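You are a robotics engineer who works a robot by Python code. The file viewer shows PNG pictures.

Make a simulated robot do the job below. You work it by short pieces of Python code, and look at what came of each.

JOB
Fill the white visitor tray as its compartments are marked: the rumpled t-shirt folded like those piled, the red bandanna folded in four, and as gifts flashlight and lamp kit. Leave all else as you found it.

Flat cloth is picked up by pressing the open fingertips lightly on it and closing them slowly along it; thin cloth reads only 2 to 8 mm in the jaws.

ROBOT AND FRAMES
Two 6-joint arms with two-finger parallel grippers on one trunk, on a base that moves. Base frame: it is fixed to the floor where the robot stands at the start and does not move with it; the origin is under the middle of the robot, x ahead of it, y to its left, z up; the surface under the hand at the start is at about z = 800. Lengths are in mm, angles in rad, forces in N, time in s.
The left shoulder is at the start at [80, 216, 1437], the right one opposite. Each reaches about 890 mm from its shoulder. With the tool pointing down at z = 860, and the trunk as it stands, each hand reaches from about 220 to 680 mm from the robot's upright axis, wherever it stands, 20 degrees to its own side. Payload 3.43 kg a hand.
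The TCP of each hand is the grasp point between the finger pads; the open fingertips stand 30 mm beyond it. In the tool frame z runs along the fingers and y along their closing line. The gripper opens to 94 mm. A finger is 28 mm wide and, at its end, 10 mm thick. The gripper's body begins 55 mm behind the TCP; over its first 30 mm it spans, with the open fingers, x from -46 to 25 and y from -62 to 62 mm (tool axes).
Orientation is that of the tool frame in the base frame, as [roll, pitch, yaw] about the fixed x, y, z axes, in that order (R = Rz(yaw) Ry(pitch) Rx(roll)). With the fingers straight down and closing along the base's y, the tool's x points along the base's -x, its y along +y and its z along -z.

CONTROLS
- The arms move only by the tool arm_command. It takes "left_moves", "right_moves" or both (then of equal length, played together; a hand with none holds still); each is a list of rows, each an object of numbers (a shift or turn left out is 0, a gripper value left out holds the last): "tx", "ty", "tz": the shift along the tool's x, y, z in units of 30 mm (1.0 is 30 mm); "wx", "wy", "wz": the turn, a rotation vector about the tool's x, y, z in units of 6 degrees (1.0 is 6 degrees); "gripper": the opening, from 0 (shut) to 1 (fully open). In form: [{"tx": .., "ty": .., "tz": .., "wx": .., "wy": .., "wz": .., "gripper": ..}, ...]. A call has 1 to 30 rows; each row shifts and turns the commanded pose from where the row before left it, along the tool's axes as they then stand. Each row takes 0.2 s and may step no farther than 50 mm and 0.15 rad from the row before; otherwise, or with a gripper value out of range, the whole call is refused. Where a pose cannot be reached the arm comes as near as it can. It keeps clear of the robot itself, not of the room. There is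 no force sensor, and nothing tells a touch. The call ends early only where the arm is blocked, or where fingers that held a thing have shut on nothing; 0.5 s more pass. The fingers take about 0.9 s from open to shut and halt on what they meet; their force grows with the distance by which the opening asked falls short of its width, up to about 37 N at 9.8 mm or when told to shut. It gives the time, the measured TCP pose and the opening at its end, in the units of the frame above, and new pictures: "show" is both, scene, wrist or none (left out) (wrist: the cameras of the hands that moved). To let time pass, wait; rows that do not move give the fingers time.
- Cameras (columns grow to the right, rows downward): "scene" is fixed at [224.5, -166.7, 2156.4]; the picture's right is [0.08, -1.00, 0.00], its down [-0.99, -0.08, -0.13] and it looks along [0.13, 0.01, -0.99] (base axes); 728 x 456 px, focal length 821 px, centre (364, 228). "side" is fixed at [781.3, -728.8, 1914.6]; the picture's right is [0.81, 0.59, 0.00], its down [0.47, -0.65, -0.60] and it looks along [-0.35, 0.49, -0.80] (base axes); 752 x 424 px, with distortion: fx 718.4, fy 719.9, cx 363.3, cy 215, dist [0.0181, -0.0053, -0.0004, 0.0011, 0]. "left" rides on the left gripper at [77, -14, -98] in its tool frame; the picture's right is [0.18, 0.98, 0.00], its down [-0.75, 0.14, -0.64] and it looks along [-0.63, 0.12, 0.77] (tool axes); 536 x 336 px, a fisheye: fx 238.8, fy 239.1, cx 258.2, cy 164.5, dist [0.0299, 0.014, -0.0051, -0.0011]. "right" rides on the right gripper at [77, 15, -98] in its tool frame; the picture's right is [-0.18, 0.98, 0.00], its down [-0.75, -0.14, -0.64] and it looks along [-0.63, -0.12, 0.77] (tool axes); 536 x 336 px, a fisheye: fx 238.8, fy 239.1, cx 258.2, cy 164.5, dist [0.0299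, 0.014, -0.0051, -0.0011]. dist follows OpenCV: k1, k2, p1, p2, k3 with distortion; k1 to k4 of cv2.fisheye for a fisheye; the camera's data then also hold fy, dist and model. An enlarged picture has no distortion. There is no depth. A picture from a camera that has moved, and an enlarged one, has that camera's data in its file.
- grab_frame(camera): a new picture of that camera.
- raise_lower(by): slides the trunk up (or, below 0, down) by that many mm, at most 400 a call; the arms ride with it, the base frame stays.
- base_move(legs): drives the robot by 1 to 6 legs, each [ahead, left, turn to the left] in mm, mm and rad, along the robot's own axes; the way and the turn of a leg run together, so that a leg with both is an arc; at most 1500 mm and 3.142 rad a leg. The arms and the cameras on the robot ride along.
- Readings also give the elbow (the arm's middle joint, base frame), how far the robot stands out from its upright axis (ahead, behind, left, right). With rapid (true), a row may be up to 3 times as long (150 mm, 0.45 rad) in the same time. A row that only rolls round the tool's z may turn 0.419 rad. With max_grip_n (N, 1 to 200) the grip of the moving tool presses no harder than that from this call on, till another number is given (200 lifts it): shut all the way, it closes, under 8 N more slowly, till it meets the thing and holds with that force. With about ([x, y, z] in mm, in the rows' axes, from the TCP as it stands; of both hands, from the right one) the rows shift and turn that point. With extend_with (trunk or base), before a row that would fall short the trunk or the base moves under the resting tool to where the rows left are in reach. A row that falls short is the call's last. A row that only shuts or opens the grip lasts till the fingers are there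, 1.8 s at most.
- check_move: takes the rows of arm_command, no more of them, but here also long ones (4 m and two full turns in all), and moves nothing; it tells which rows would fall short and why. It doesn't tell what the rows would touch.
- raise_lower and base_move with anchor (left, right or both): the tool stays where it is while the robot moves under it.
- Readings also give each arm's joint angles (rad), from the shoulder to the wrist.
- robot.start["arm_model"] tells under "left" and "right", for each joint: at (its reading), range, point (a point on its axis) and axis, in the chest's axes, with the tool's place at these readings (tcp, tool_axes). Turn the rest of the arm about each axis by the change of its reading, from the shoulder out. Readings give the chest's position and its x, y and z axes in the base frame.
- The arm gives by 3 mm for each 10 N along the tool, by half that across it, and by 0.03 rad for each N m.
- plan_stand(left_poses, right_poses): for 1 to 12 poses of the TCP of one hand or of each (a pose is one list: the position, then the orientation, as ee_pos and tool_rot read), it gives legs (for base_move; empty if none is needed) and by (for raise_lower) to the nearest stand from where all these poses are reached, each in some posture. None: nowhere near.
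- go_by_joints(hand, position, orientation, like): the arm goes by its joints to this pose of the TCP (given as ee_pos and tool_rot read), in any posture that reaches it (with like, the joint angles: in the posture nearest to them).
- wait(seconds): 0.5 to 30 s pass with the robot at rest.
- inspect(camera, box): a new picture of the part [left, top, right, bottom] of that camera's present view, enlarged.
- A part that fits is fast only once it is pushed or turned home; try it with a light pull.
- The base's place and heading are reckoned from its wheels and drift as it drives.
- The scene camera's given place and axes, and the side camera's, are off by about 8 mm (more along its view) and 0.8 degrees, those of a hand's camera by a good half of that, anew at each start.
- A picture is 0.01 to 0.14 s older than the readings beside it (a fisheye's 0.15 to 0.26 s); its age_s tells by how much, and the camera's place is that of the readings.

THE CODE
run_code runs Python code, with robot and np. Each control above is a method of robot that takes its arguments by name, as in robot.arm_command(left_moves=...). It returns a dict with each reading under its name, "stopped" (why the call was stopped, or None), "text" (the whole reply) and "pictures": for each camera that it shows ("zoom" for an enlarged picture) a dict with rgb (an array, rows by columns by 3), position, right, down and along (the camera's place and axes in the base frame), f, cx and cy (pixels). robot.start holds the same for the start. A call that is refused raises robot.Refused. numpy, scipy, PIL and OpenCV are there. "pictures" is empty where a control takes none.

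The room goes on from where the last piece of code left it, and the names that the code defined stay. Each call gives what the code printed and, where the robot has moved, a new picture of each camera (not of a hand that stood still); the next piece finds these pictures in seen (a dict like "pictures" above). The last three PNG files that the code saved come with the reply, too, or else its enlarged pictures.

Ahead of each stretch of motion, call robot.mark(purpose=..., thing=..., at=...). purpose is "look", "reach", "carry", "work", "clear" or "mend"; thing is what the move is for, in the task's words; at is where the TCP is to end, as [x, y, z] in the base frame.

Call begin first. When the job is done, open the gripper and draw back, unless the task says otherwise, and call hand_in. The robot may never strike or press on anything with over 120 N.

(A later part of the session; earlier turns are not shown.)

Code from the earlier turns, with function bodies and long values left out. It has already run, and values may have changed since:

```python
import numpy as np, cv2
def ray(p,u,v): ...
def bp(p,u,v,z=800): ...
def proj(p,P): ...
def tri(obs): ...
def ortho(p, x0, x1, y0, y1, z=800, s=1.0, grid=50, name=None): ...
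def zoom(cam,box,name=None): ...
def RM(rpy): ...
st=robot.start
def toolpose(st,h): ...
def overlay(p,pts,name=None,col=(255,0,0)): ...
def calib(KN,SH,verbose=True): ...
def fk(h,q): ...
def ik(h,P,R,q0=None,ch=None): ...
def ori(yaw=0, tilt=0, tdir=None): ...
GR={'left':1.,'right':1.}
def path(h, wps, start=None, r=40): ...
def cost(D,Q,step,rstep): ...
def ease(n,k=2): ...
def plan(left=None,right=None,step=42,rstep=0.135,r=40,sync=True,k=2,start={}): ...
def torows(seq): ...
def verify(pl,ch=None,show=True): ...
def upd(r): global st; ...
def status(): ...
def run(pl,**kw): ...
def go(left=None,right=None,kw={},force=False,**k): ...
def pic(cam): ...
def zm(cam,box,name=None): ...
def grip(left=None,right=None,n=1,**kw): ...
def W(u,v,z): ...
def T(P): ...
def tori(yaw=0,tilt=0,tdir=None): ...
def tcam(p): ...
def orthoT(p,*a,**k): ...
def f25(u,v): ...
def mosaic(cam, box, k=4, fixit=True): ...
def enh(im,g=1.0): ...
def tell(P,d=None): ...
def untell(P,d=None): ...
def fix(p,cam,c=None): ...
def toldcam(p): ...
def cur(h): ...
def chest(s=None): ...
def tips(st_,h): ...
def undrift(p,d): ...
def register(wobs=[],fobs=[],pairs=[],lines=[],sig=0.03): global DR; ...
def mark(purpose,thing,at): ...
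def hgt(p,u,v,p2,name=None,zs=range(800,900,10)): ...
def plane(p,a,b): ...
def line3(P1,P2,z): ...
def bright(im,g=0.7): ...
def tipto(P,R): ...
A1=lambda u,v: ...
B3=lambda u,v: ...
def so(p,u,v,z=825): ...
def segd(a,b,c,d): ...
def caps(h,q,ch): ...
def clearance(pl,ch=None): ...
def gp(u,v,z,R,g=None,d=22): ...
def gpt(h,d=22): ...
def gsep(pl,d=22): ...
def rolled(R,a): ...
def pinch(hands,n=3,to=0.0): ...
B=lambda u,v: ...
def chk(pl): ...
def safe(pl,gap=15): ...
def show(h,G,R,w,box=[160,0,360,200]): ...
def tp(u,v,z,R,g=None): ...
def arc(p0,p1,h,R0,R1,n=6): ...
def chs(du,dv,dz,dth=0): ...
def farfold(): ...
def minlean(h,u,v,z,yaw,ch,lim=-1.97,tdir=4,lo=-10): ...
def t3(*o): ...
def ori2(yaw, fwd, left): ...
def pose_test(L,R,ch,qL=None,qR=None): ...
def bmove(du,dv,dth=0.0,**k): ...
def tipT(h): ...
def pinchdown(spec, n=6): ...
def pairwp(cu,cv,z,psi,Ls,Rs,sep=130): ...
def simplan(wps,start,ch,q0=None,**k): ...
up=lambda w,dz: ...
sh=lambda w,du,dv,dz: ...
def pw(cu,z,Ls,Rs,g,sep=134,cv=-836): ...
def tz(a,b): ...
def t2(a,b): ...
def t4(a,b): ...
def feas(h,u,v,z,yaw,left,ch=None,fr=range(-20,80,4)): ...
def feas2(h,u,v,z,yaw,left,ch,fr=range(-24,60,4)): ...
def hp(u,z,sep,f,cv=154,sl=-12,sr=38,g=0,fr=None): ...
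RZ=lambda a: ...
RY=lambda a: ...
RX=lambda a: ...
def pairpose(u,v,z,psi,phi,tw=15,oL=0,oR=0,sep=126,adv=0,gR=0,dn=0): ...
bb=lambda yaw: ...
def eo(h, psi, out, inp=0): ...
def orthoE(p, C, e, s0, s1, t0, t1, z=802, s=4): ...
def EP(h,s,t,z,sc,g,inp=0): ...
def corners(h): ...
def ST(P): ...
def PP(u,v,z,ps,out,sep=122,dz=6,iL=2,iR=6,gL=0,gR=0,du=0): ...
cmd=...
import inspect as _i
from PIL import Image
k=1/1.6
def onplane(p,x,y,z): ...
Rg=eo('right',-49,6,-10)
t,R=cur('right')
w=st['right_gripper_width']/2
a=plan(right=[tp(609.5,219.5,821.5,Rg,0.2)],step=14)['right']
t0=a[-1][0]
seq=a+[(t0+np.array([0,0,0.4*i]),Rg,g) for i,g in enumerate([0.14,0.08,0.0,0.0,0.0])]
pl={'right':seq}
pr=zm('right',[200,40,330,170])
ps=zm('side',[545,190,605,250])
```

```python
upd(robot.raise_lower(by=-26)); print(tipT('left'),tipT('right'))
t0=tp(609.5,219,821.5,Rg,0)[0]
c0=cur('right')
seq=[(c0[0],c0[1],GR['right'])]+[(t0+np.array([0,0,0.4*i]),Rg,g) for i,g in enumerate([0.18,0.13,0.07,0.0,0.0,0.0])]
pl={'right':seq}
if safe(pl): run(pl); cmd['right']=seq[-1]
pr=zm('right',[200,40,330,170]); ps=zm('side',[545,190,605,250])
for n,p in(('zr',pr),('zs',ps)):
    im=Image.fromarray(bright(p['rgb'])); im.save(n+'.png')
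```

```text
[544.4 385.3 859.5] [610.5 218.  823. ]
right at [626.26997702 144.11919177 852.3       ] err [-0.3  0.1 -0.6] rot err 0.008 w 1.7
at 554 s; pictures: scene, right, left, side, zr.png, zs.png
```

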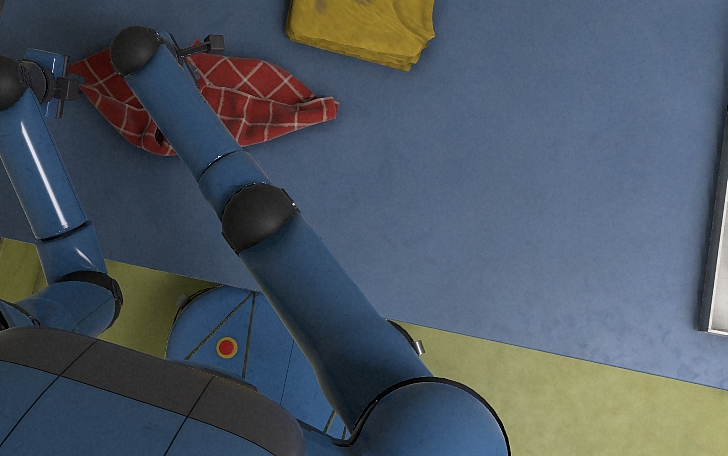

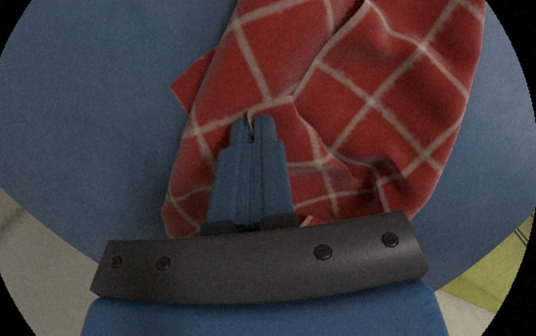

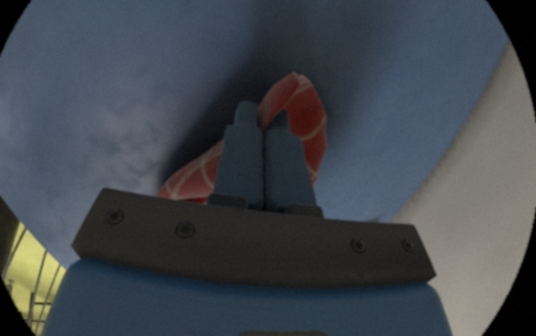

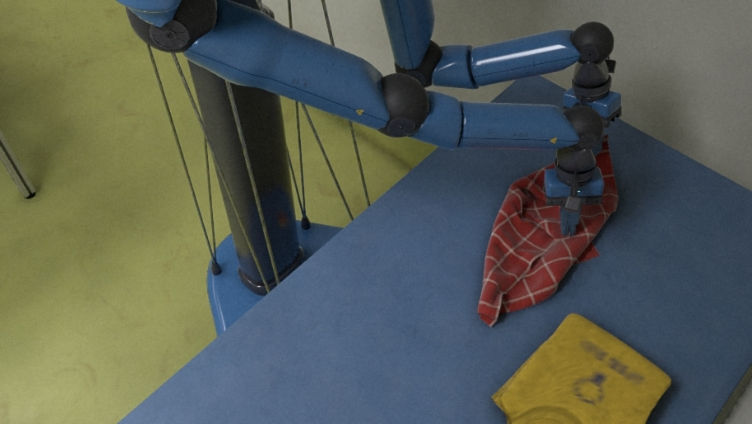

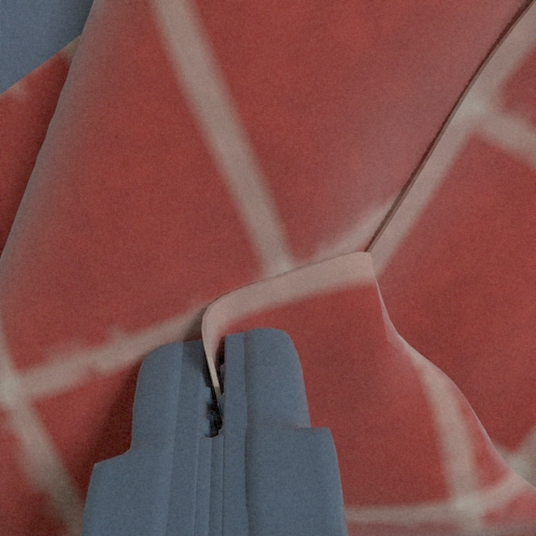

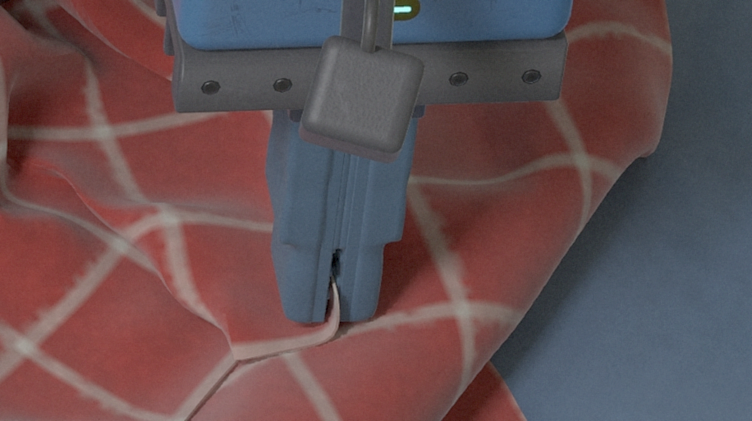

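```python
for u in (540,600):
  for lean in (15,25,35):
    L,R_=PP(u,20,1215,-90,lean,sep=330,dz=0,iL=0,iR=0)
    print(u,lean,end=' '); pose_test(L,R_,chs(0,0,160),qL=[0,0.0,0,1.6,0,-1.6,-1.6],qR=[0,0,0,1.6,0,-1.6,-1.5])
a=[(tp(545,365,905,eo('left',-90,18,0),0),tp(595,195,880,eo('right',-58,10,-8),0)),
   (tp(555,290,990,eo('left',-90,22,0),0),tp(570,30,985,eo('right',-82,20,0),0)),
   (tp(570,190,1060,eo('left',-90,28,0),0),tp(570,-125,1060,eo('right',-90,28,0),0))]
pl=plan(left=[x[0] for x in a],right=[x[1] for x in a],step=34)
gsep(pl,30); print(safe(pl)); verify(pl)
pl0=zm('left',[220,50,350,180],'zl.png')
```

```text
540 15 L [-0.08  0.1   0.    2.45 -0.02 -2.01 -1.53] 66.0 R [-0.24  0.09  0.    2.45 -0.09 -2.01 -1.38] 67.1 gap [241   2   2]
540 25 L [-0.09  0.09  0.    2.51 -0.03 -2.01 -1.53] 36.0 R [-0.27  0.08  0.    2.51 -0.15 -2.01 -1.39] 37.5 gap [238   2   2]
540 35 L [-0.1   0.08  0.    2.56 -0.05 -2.01 -1.53] 5.5 R [-0.31  0.07  0.    2.56 -0.21 -2.01 -1.39] 7.4 gap [235   2   2]
600 15 L [-0.07  0.28  0.    2.23 -0.02 -2.01 -1.54] 56.9 R [-0.2   0.27  0.    2.24 -0.08 -2.01 -1.4 ] 58.2 gap [237   2   2]
600 25 L [-0.08  0.25  0.    2.3  -0.03 -2.01 -1.54] 27.4 R [-0.22  0.25  0.    2.31 -0.13 -2.01 -1.41] 29.0 gap [236   2   2]
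600 35 L [-0.08  0.23  0.    2.37 -0.04 -1.99 -1.54] 0.0 R [-0.24  0.22  0.    2.37 -0.17 -2.   -1.42] 0.0 gap [234   2   2]
sep [182, 181, 180, 180, 192, 205, 219, 233, 247, 261, 272, 282, 293, 304, 311, 314]
left rows 15 maxerr 25.9 bad [8, 9, 10, 11, 12, 13, 14, 15] qmin [-0.07  0.09  0.    1.92 -0.02 -2.01 -2.05] qmax [ 0.51  0.17  0.    2.44  0.19 -1.75 -1.55] dq 0.07 elbow end [273. 166. 989.]
right rows 15 maxerr 27.3 bad [9, 10, 11, 12, 13, 14, 15] qmin [-0.83  0.18  0.    0.54 -0.21 -2.01 -1.38] qmax [-0.32  0.88  0.    2.42 -0.18 -1.34 -1.18] dq 0.24 elbow end [ 232. -226.  989.]
CHECK: left hand would fall short: row 8, 9, 10, 11, 12, 13, 15 (row 8: joint 5 at its end (1 is at the shoulder); short by 11.0 mm and 0.0 rad; no clear posture reaches the last pose from here; it does with the base 100.0 mm ahead and 0.0 to the left and the trunk moved by 150.0; with extend_with the robot looks for a place from which the rows are in reach)
right hand would fall short: row 9, 10, 11, 12, 13, 14 (row 9: joint 5 at its end (1 is at the shoulder); short by 11.0 mm and 0.017 rad; the last pose is in reach with the trunk moved by 50.0 mm; with extend_with the robot looks for a place from which the rows are in reach)
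False
left rows 15 maxerr 25.9 bad [8, 9, 10, 11, 12, 13, 14, 15] qmin [-0.07  0.09  0.    1.92 -0.02 -2.01 -2.05] qmax [ 0.51  0.17  0.    2.44  0.19 -1.75 -1.55] dq 0.07 elbow end [273. 166. 989.]
right rows 15 maxerr 27.3 bad [9, 10, 11, 12, 13, 14, 15] qmin [-0.83  0.18  0.    0.54 -0.21 -2.01 -1.38] qmax [-0.32  0.88  0.    2.42 -0.18 -1.34 -1.18] dq 0.24 elbow end [ 232. -226.  989.]
at 557 s; pictures: scene, side, zl.png
```

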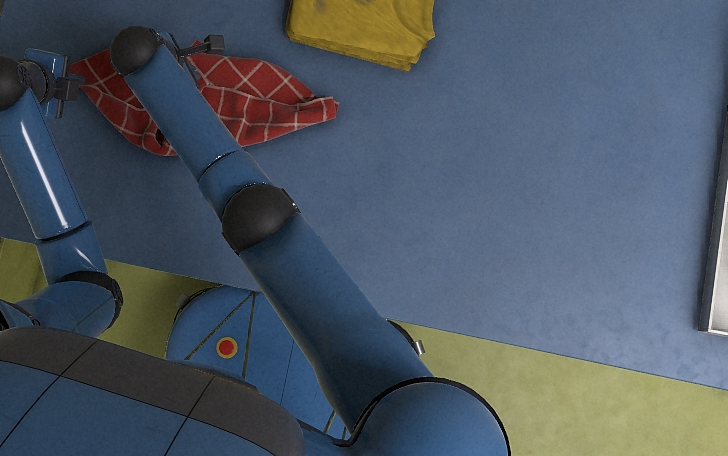

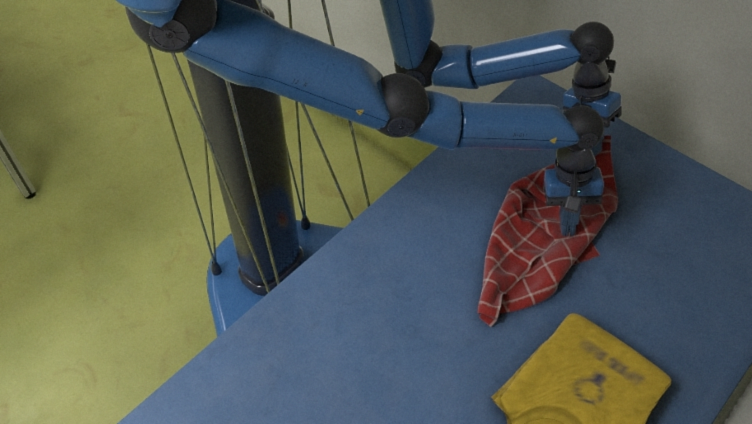

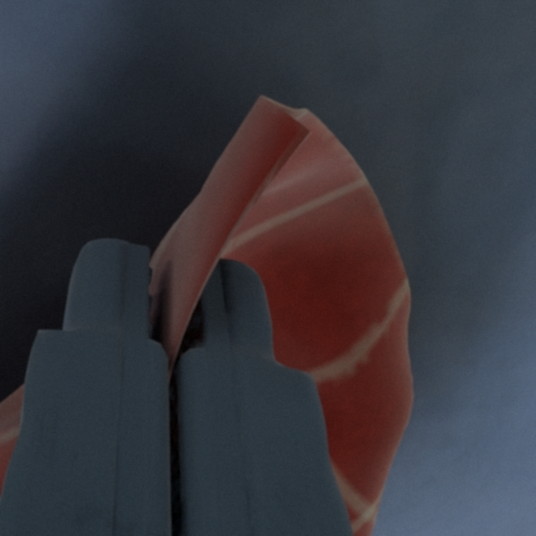

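```python
mark('work','red bandanna',W(600,-135,1240))
upd(robot.raise_lower(by=165)); print(tipT('left'),tipT('right'),st['left_gripper_width'],st['right_gripper_width'],chest()[0])
a=[(tp(560,320,1090,eo('left',-90,24,0),0),tp(590,90,1090,eo('right',-72,20,-4),0)),
   (tp(600,185,1200,eo('left',-90,37,0),0),tp(600,-115,1220,eo('right',-90,37,0),0))]
pl=plan(left=[x[0] for x in a],right=[x[1] for x in a],step=34)
gsep(pl,30); ok=safe(pl); print(ok)
if ok and st['left_gripper_width']>1 and st['right_gripper_width']>1:
    run(pl); cmd={h:pl[h][-1] for h in pl}
ps=zm('side',[400,0,700,300],'zs.png')
```

```text
[ 544.9  385.9 1023.6] [609.9 219.2 987.2] 5.9 1.7 [  76.36333766  -24.493198   1505.        ]
sep [182, 185, 190, 199, 209, 220, 232, 241, 251, 260, 270, 280, 290, 297, 300]
True
left at [ 599.45365419  110.47376371 1224.2       ] err [-1.  -0.7  0.2] rot err 0.004 w 5.9
right at [ 563.25496376 -189.01697874 1243.4       ] err [ 0.1 -2.5 -0.6] rot err 0.010 w 1.7
at 564 s; pictures: scene, right, left, side, zs.png
```

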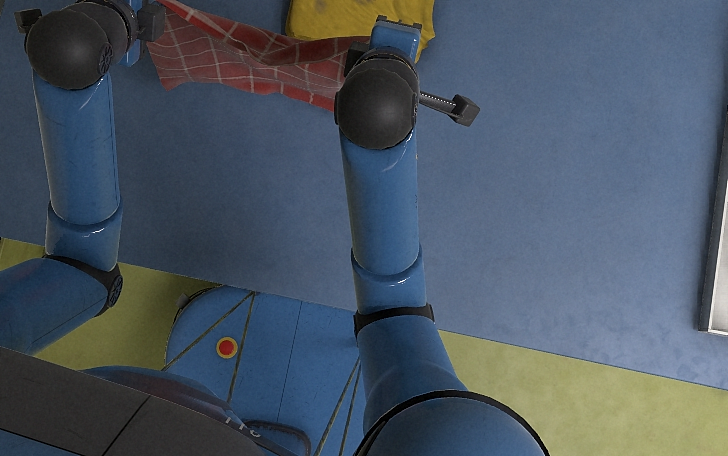

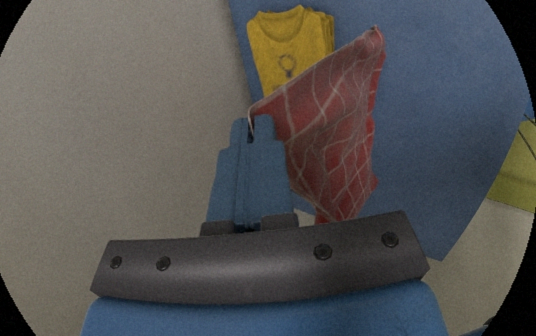

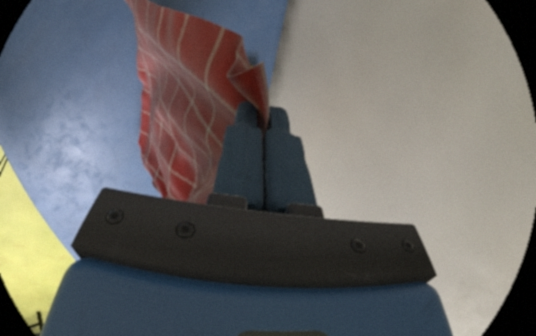

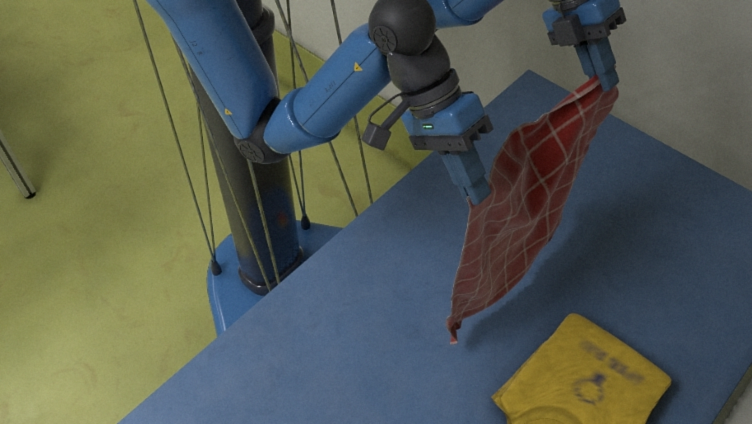

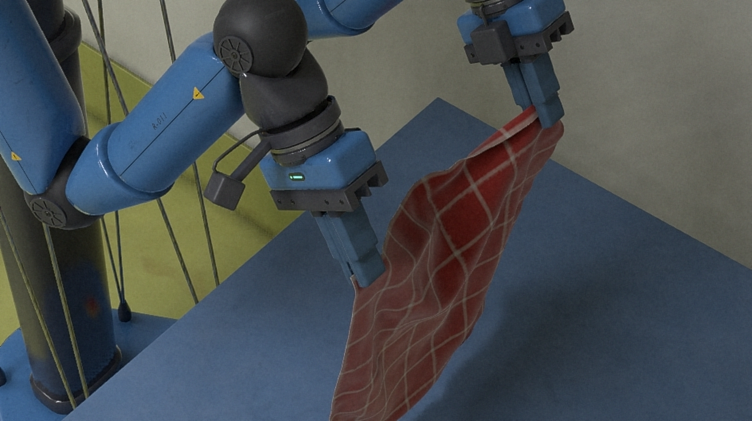

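```python
ps1=zm('side',[420,280,500,360]); ps2=zm('side',[510,50,640,180]); pr1=zm('right',[330,10,410,90]); pl1=zm('left',[190,10,310,130]); pc1=zm('scene',[140,0,350,125])
def S(p,w): 
    im=Image.fromarray(bright(p['rgb'])); return im.resize((w,int(im.height*w/im.width)),Image.BICUBIC)
def row(ims,name):
    H=max(i.height for i in ims); o=Image.new('RGB',(sum(i.width for i in ims),H)); x=0
    for i in ims: o.paste(i,(x,0)); x+=i.width
    o.save(name)
row([S(ps1,900),S(pr1,536)],'m1.png'); row([S(ps2,900),S(pl1,536)],'m2.png'); S(pc1,1400).save('m3.png')
```

```text
at 568 s; pictures: m1.png, m2.png, m3.png
```

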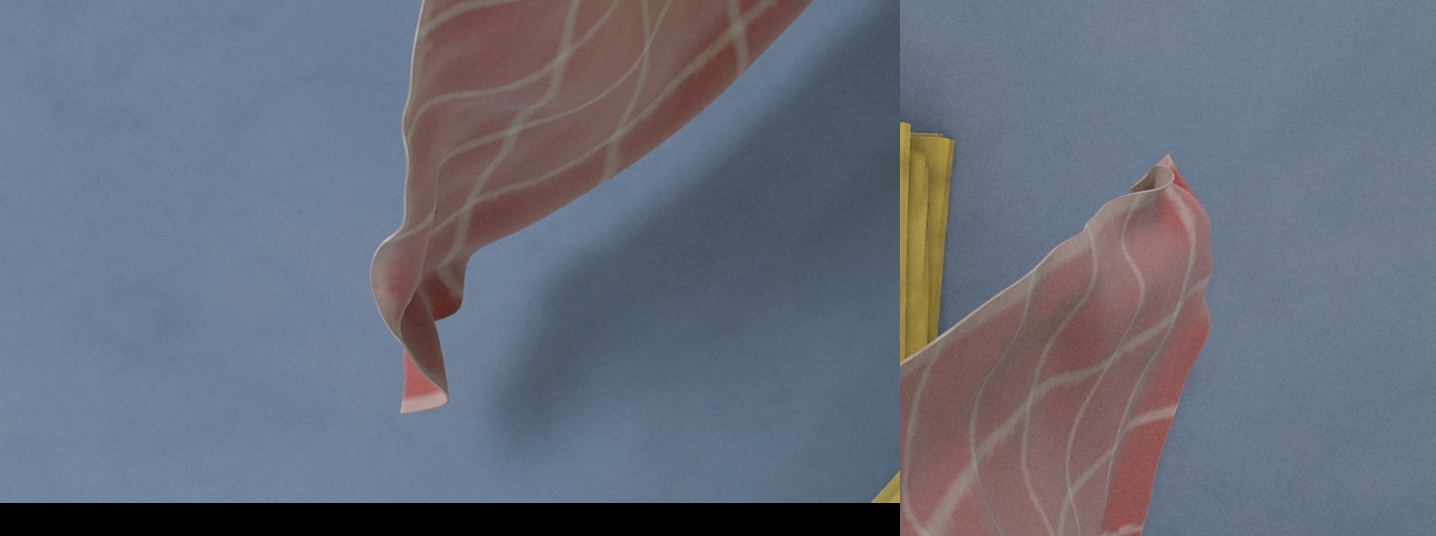

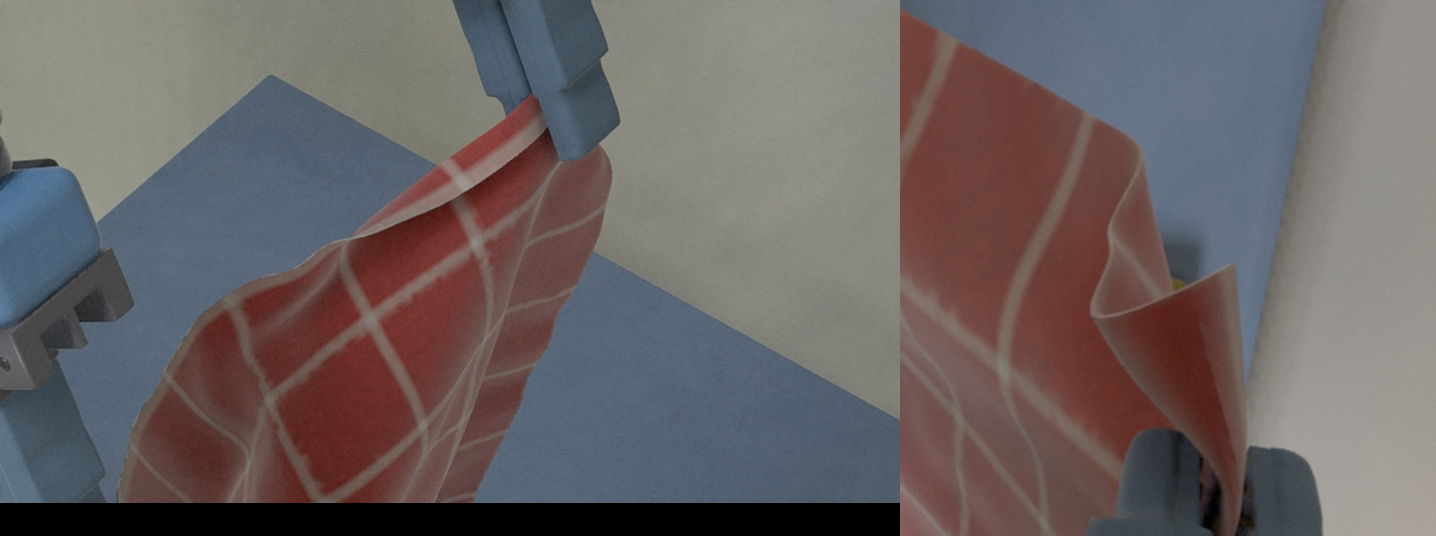

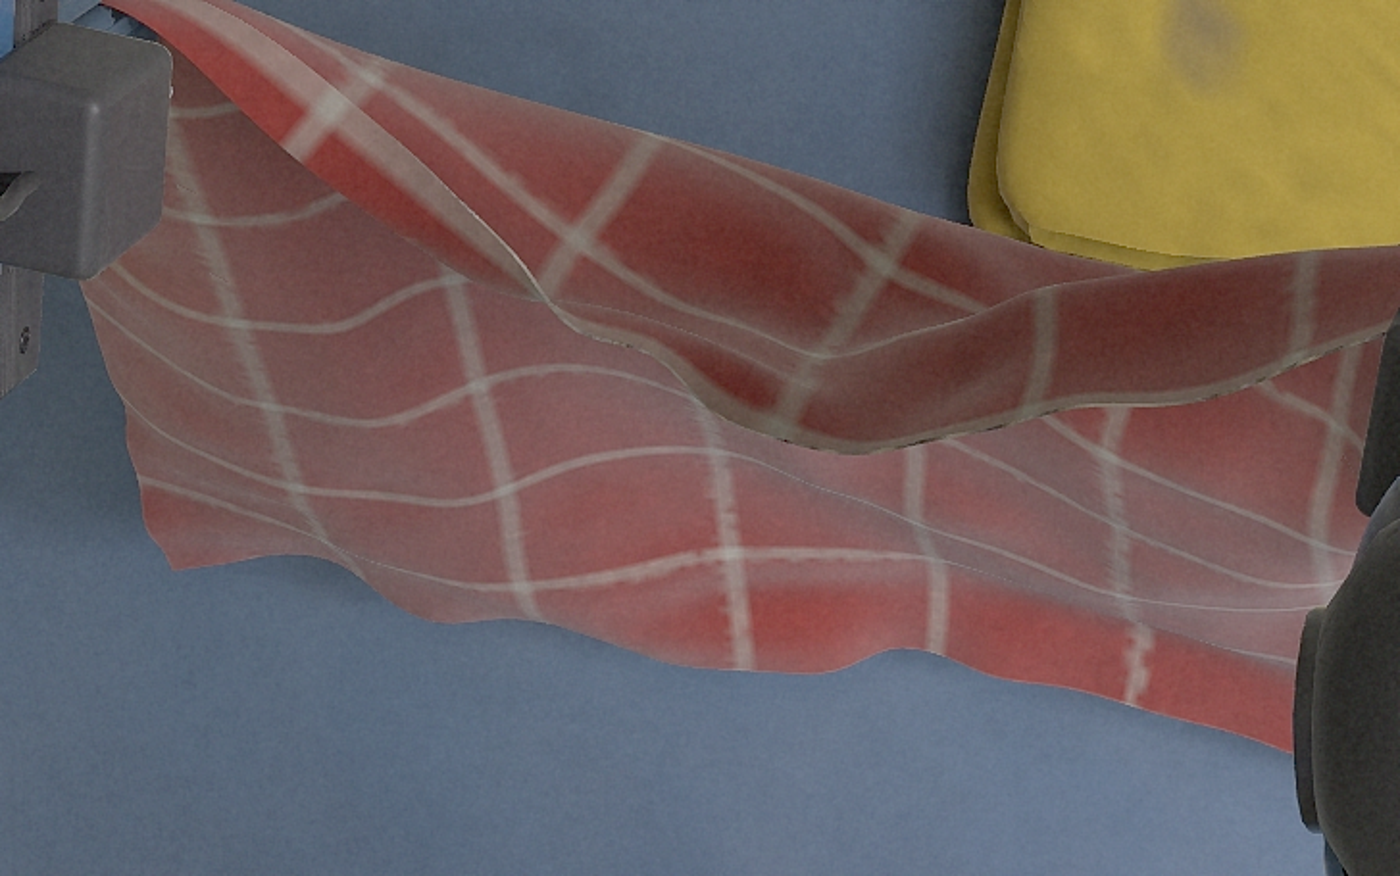

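```python
ps1=zm('side',[435,305,475,350]); pr1=zm('right',[355,18,395,58]); pl1=zm('left',[120,120,230,230])
row([S(ps1,1200)],'m1.png'); row([S(pr1,700),S(pl1,700)],'m2.png')
print(t3((ps1,ps1['cx'],ps1['cy']),(pr1,pr1['cx'],pr1['cy'])))
```

```text
(array([ 518.8, -235.9, 1291.5]), array([41.3, 41.3]))
at 570 s; pictures: m1.png, m2.png
```

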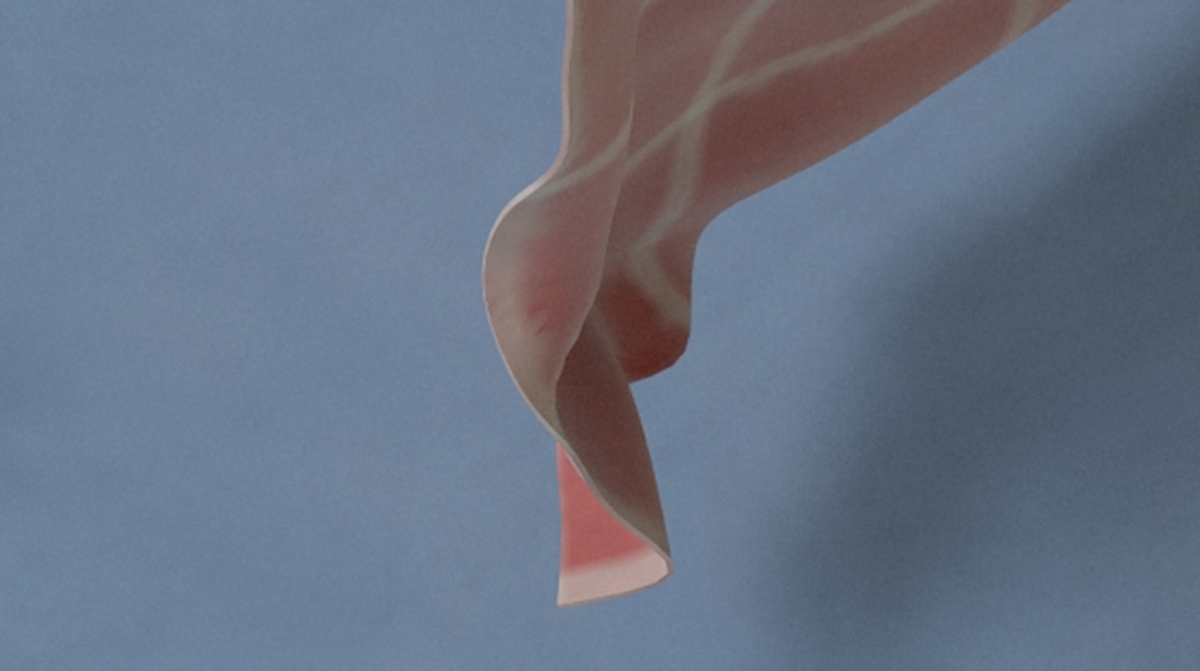

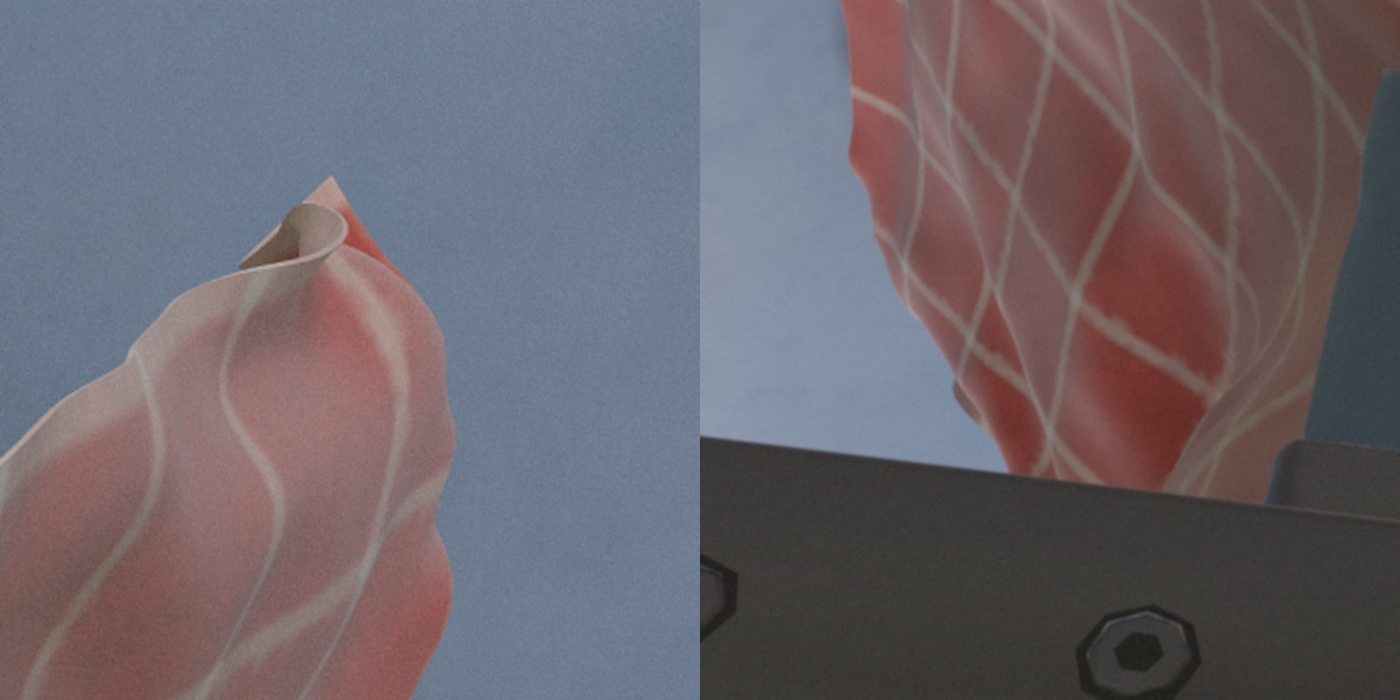

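```python
ps0=pic('side')
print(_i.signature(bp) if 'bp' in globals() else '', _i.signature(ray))
def flo(p,x,y,z=0):
    o,d=ray(p,x,y) if isinstance(ray(p,x,y),tuple) else (np.array(p['position']),ray(p,x,y))
    return T(o+d*(z-o[2])/d[2]).round()
print('leg',flo(ps0,31,195)); print('img corners',flo(ps0,0,0),flo(ps0,0,420),flo(ps0,0,200),flo(ps0,160,0))
print('base pts',flo(ps0,208,262,250),flo(ps0,222,330,250))
print({k_:v for k_,v in st.items() if 'ext' in k_ or 'stand' in k_ or 'reach' in k_ or 'foot' in k_}); print(st.keys())
a=zm('side',[0,0,300,420],'m1.png'); b=zm('left',[0,100,140,300],'m2.png'); c=zm('right',[400,60,536,260],'m3.png')
```

```text
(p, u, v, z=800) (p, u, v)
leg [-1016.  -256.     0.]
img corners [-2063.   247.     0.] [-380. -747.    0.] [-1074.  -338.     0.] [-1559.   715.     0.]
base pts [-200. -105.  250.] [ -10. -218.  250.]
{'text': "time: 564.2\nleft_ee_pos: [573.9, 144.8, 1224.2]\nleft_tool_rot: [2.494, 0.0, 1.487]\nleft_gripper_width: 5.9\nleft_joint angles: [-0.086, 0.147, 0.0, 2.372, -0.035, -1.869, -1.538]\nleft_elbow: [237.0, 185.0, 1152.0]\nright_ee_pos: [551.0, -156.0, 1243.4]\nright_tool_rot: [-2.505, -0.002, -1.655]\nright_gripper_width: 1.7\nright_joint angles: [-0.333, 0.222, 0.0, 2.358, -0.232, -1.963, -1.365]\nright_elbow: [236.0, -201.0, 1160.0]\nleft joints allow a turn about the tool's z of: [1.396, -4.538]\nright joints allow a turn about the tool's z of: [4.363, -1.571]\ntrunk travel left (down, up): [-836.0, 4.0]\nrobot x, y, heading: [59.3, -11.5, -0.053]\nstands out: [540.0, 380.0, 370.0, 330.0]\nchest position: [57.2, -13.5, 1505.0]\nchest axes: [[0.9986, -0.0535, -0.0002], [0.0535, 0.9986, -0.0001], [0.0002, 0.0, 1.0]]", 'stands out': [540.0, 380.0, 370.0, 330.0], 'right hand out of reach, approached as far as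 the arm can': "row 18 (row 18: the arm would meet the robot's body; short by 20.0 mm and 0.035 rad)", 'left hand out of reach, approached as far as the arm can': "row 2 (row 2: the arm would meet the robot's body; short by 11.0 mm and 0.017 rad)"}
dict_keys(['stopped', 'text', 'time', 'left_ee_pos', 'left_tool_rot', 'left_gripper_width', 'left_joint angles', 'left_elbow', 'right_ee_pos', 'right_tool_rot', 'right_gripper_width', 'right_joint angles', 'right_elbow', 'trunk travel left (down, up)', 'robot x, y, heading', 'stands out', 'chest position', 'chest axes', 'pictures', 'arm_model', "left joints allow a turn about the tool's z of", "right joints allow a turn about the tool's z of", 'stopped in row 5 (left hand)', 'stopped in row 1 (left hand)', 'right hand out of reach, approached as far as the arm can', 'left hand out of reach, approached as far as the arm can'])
at 574 s; pictures: m1.png, m2.png, m3.png
```

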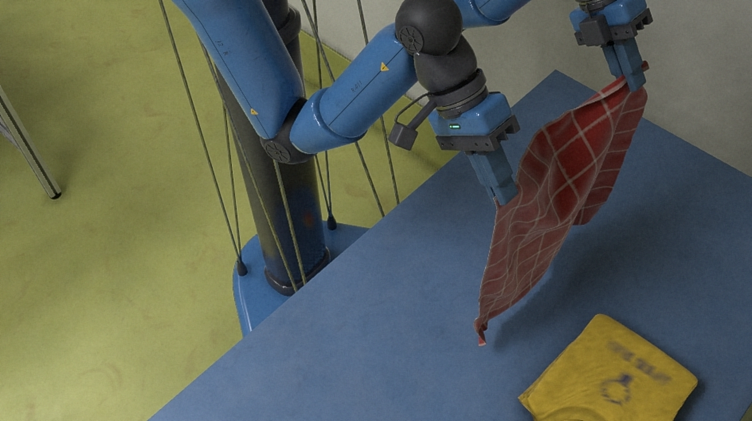

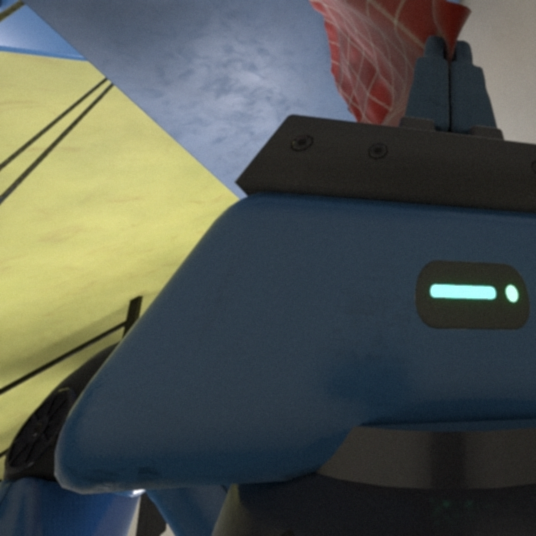

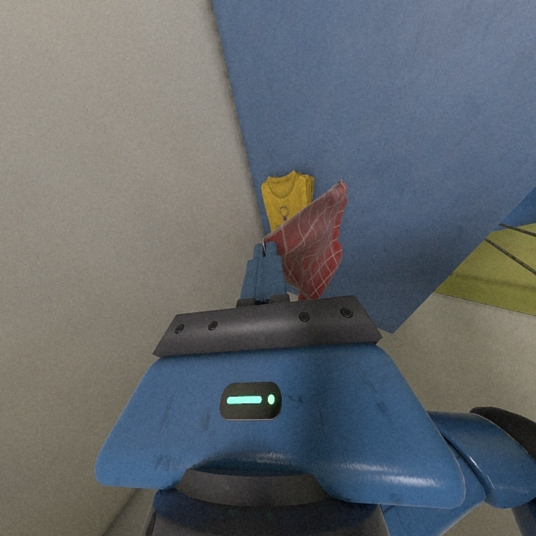

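```python
def FP(u,z,lean,sep=322,v=30,dz=18,g=0):
    return tp(u,v+sep/2,z-dz/2,eo('left',-90,lean,0),g),tp(u,v-sep/2,z+dz/2,eo('right',-90,lean,0),g)
c0=T(chest()[0]); print(c0)
qL0=[0,0.2,0,1.8,0,-1.6,-1.55]; qR0=[0,0.2,0,1.8,0,-1.6,-1.45]
for bu,cz in((-140,1505),(-140,1430),(-180,1400)):
    print('base',bu,cz)
    for u,z,lean in((600,1210,37),(380,1085,32),(200,995,30),(200,995,40),(300,930,15),(430,815,0),(430,815,-12)):
        print(u,z,lean,end=' '); pose_test(*FP(u,z,lean),chs(bu-c0[0],45,cz-c0[2]),qL=qL0,qR=qR0)
```

```text
[  78.74256291  -15.10505429 1505.        ]
base -140 1505
600 1210 37 L [-0.13  0.64  0.    1.54 -0.06 -1.54 -1.48] 0.0 R [-0.08  0.64  0.    1.61 -0.06 -1.61 -1.49] 0.0 gap [226   2   2]
380 1085 32 L [-0.2  -0.    0.    2.12 -0.09 -1.56 -1.42] 0.0 R [-0.14 -0.01  0.    2.19 -0.09 -1.63 -1.43] 0.0 gap [226   2   2]
200 995 30 L [-0.4  -0.45  0.    2.25 -0.19 -1.39 -1.2 ] 24.1 R [-0.35 -0.45  0.    2.32 -0.19 -1.49 -1.21] 30.8 gap [198   2   2]
200 995 40 L [-0.53 -0.45  0.    2.21 -0.35 -1.31 -1.02] 48.5 R [-0.49 -0.45  0.    2.28 -0.35 -1.41 -1.04] 55.8 gap [151   2   2]
300 930 15 L [-0.21 -0.13  0.    1.84 -0.05 -1.45 -1.39] 0.0 R [-0.15 -0.16  0.    1.92 -0.05 -1.51 -1.4 ] 0.0 gap [226   2   2]
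430 815 0 L [-0.14  0.65  0.    0.38 -0.   -1.02 -1.46] 0.0 R [-0.08  0.48  0.    0.74  0.   -1.22 -1.46] 0.0 gap [226   2   2]
430 815 -12 L [-0.13  0.75  0.    0.22  0.02 -1.08 -1.48] 28.3 R [-0.07  0.76  0.    0.22  0.02 -1.15 -1.48] 12.6 gap [230   2   2]
base -140 1430
600 1210 37 L [-0.13  0.76  0.    1.59 -0.07 -1.71 -1.49] 0.0 R [-0.08  0.76  0.    1.65 -0.06 -1.77 -1.5 ] 0.0 gap [226   2   2]
380 1085 32 L [-0.2   0.11  0.    2.25 -0.09 -1.81 -1.45] 0.0 R [-0.14  0.12  0.    2.32 -0.09 -1.89 -1.46] 0.0 gap [226   2   2]
200 995 30 L [-0.39 -0.45  0.    2.49 -0.18 -1.58 -1.25] 12.1 R [-0.34 -0.45  0.    2.56 -0.18 -1.66 -1.26] 15.4 gap [214   2   2]
200 995 40 L [-0.5  -0.45  0.    2.46 -0.31 -1.51 -1.14] 38.2 R [-0.46 -0.45  0.    2.54 -0.31 -1.6  -1.15] 41.8 gap [177   2   2]
300 930 15 L [-0.21 -0.1   0.    2.04 -0.05 -1.69 -1.4 ] 0.0 R [-0.15 -0.12  0.    2.12 -0.05 -1.75 -1.41] 0.0 gap [226   2   2]
430 815 0 L [-0.14  0.44  0.    1.   -0.   -1.44 -1.46] 0.0 R [-0.08  0.39  0.    1.14  0.   -1.53 -1.46] 0.0 gap [226   2   2]
430 815 -12 L [-0.13  0.69  0.    0.54  0.02 -1.44 -1.47] 0.0 R [-0.07  0.58  0.    0.8   0.02 -1.6  -1.47] 0.0 gap [226   2   2]
base -180 1400
600 1210 37 L [-0.13  0.9   0.    1.4  -0.06 -1.66 -1.5 ] 0.0 R [-0.07  0.9   0.    1.47 -0.06 -1.73 -1.5 ] 0.0 gap [226   2   2]
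380 1085 32 L [-0.18  0.26  0.    2.16 -0.09 -1.87 -1.46] 0.0 R [-0.12  0.27  0.    2.22 -0.08 -1.94 -1.48] 0.0 gap [226   2   2]
200 995 30 L [-0.32 -0.35  0.    2.5  -0.14 -1.64 -1.33] 0.0 R [-0.26 -0.36  0.    2.57 -0.14 -1.7  -1.34] 0.6 gap [226   2   2]
200 995 40 L [-0.38 -0.45  0.    2.5  -0.23 -1.41 -1.25] 6.7 R [-0.33 -0.45  0.    2.57 -0.23 -1.48 -1.27] 9.9 gap [218   2   2]
300 930 15 L [-0.19  0.03  0.    2.   -0.04 -1.78 -1.42] 0.0 R [-0.13  0.02  0.    2.08 -0.04 -1.84 -1.43] 0.0 gap [226   2   2]
430 815 0 L [-0.13  0.58  0.    0.87 -0.   -1.45 -1.47] 0.0 R [-0.07  0.51  0.    1.03  0.   -1.55 -1.47] 0.0 gap [226   2   2]
430 815 -12 L [-0.12  0.91  0.    0.22  0.02 -1.32 -1.48] 5.5 R [-0.06  0.75  0.    0.59  0.02 -1.55 -1.48] 0.0 gap [227   2   2]
at 574 s; pictures: none, as the robot has not moved
```

```python
mark('work','red bandanna',W(235,-131,1030))
bmove(-248,60,anchor='both'); upd(robot.raise_lower(by=-100,anchor='both')); status()
print(tipT('left'),tipT('right'))
```

```text
stopped None chest [-160.7   40.1 1505. ] t 579.7
left [ 607.37989463  104.11650702 1224.9       ] z [ 0.6  -0.08 -0.8 ] y [ 0.79 -0.1   0.6 ] w 5.9 q [-0.166, 0.867, 0.0, 1.452, -0.082, -1.677, -1.471]
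right [ 570.06014052 -195.82503054 1244.3       ] z [ 0.6  -0.08 -0.8 ] y [-0.79  0.1  -0.6 ] w 1.7 q [-0.066, 0.873, 0.0, 1.52, -0.059, -1.749, -1.503]
t 581.9 base [-178.4, 59.0, -0.055] chest [-177.3, 61.0, 1405.9]
[ 607.7  178.8 1200.9] [ 608.  -123.4 1220.3]
at 582 s; pictures: scene, right, left, side
```

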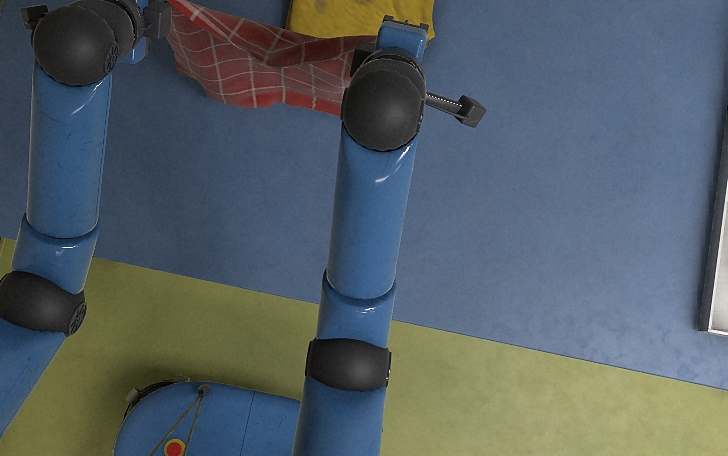

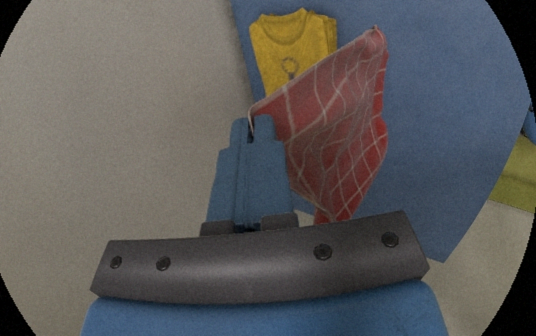

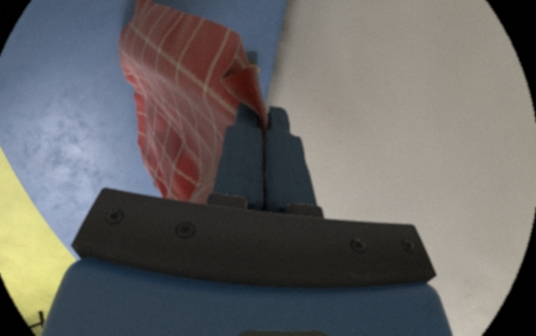

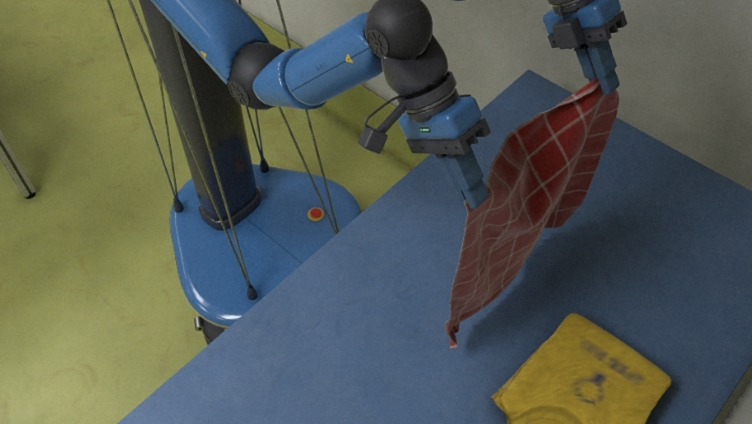

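```python
a=[FP(570,1180,36,sep=316),FP(495,1150,35),FP(390,1095,33),FP(295,1038,28),FP(245,1003,24)]
pl=plan(left=[x[0] for x in a],right=[x[1] for x in a],step=32)
gsep(pl,30); ok=safe(pl); print(ok)
if ok: run(pl); cmd={h:pl[h][-1] for h in pl}
pc=pic('scene'); ps=pic('side'); pL=pic('left'); pR=pic('right')
mos=[Image.fromarray(bright(np.asarray(orthoT(p,200,620,-230,300,z=802,s=1.4)))) for p in (pc,ps)]
row(mos,'m1.png')
mos=[Image.fromarray(bright(np.asarray(orthoT(p,200,620,-230,300,z=802,s=1.4)))) for p in (pL,pR)]
row(mos,'m2.png')
```

```text
sep [302, 305, 311, 317, 320, 321, 322, 322, 322, 322, 322, 322, 322, 322, 322, 322]
True
left at [ 254.34409609  160.80658512 1020.7       ] err [-0.4  0.3 -0.7] rot err 0.006 w 5.9
right at [ 214.62681265 -159.34860755 1038.2       ] err [-0.1 -0.4 -1.2] rot err 0.006 w 1.7
at 589 s; pictures: scene, right, left, side, m1.png, m2.png
```

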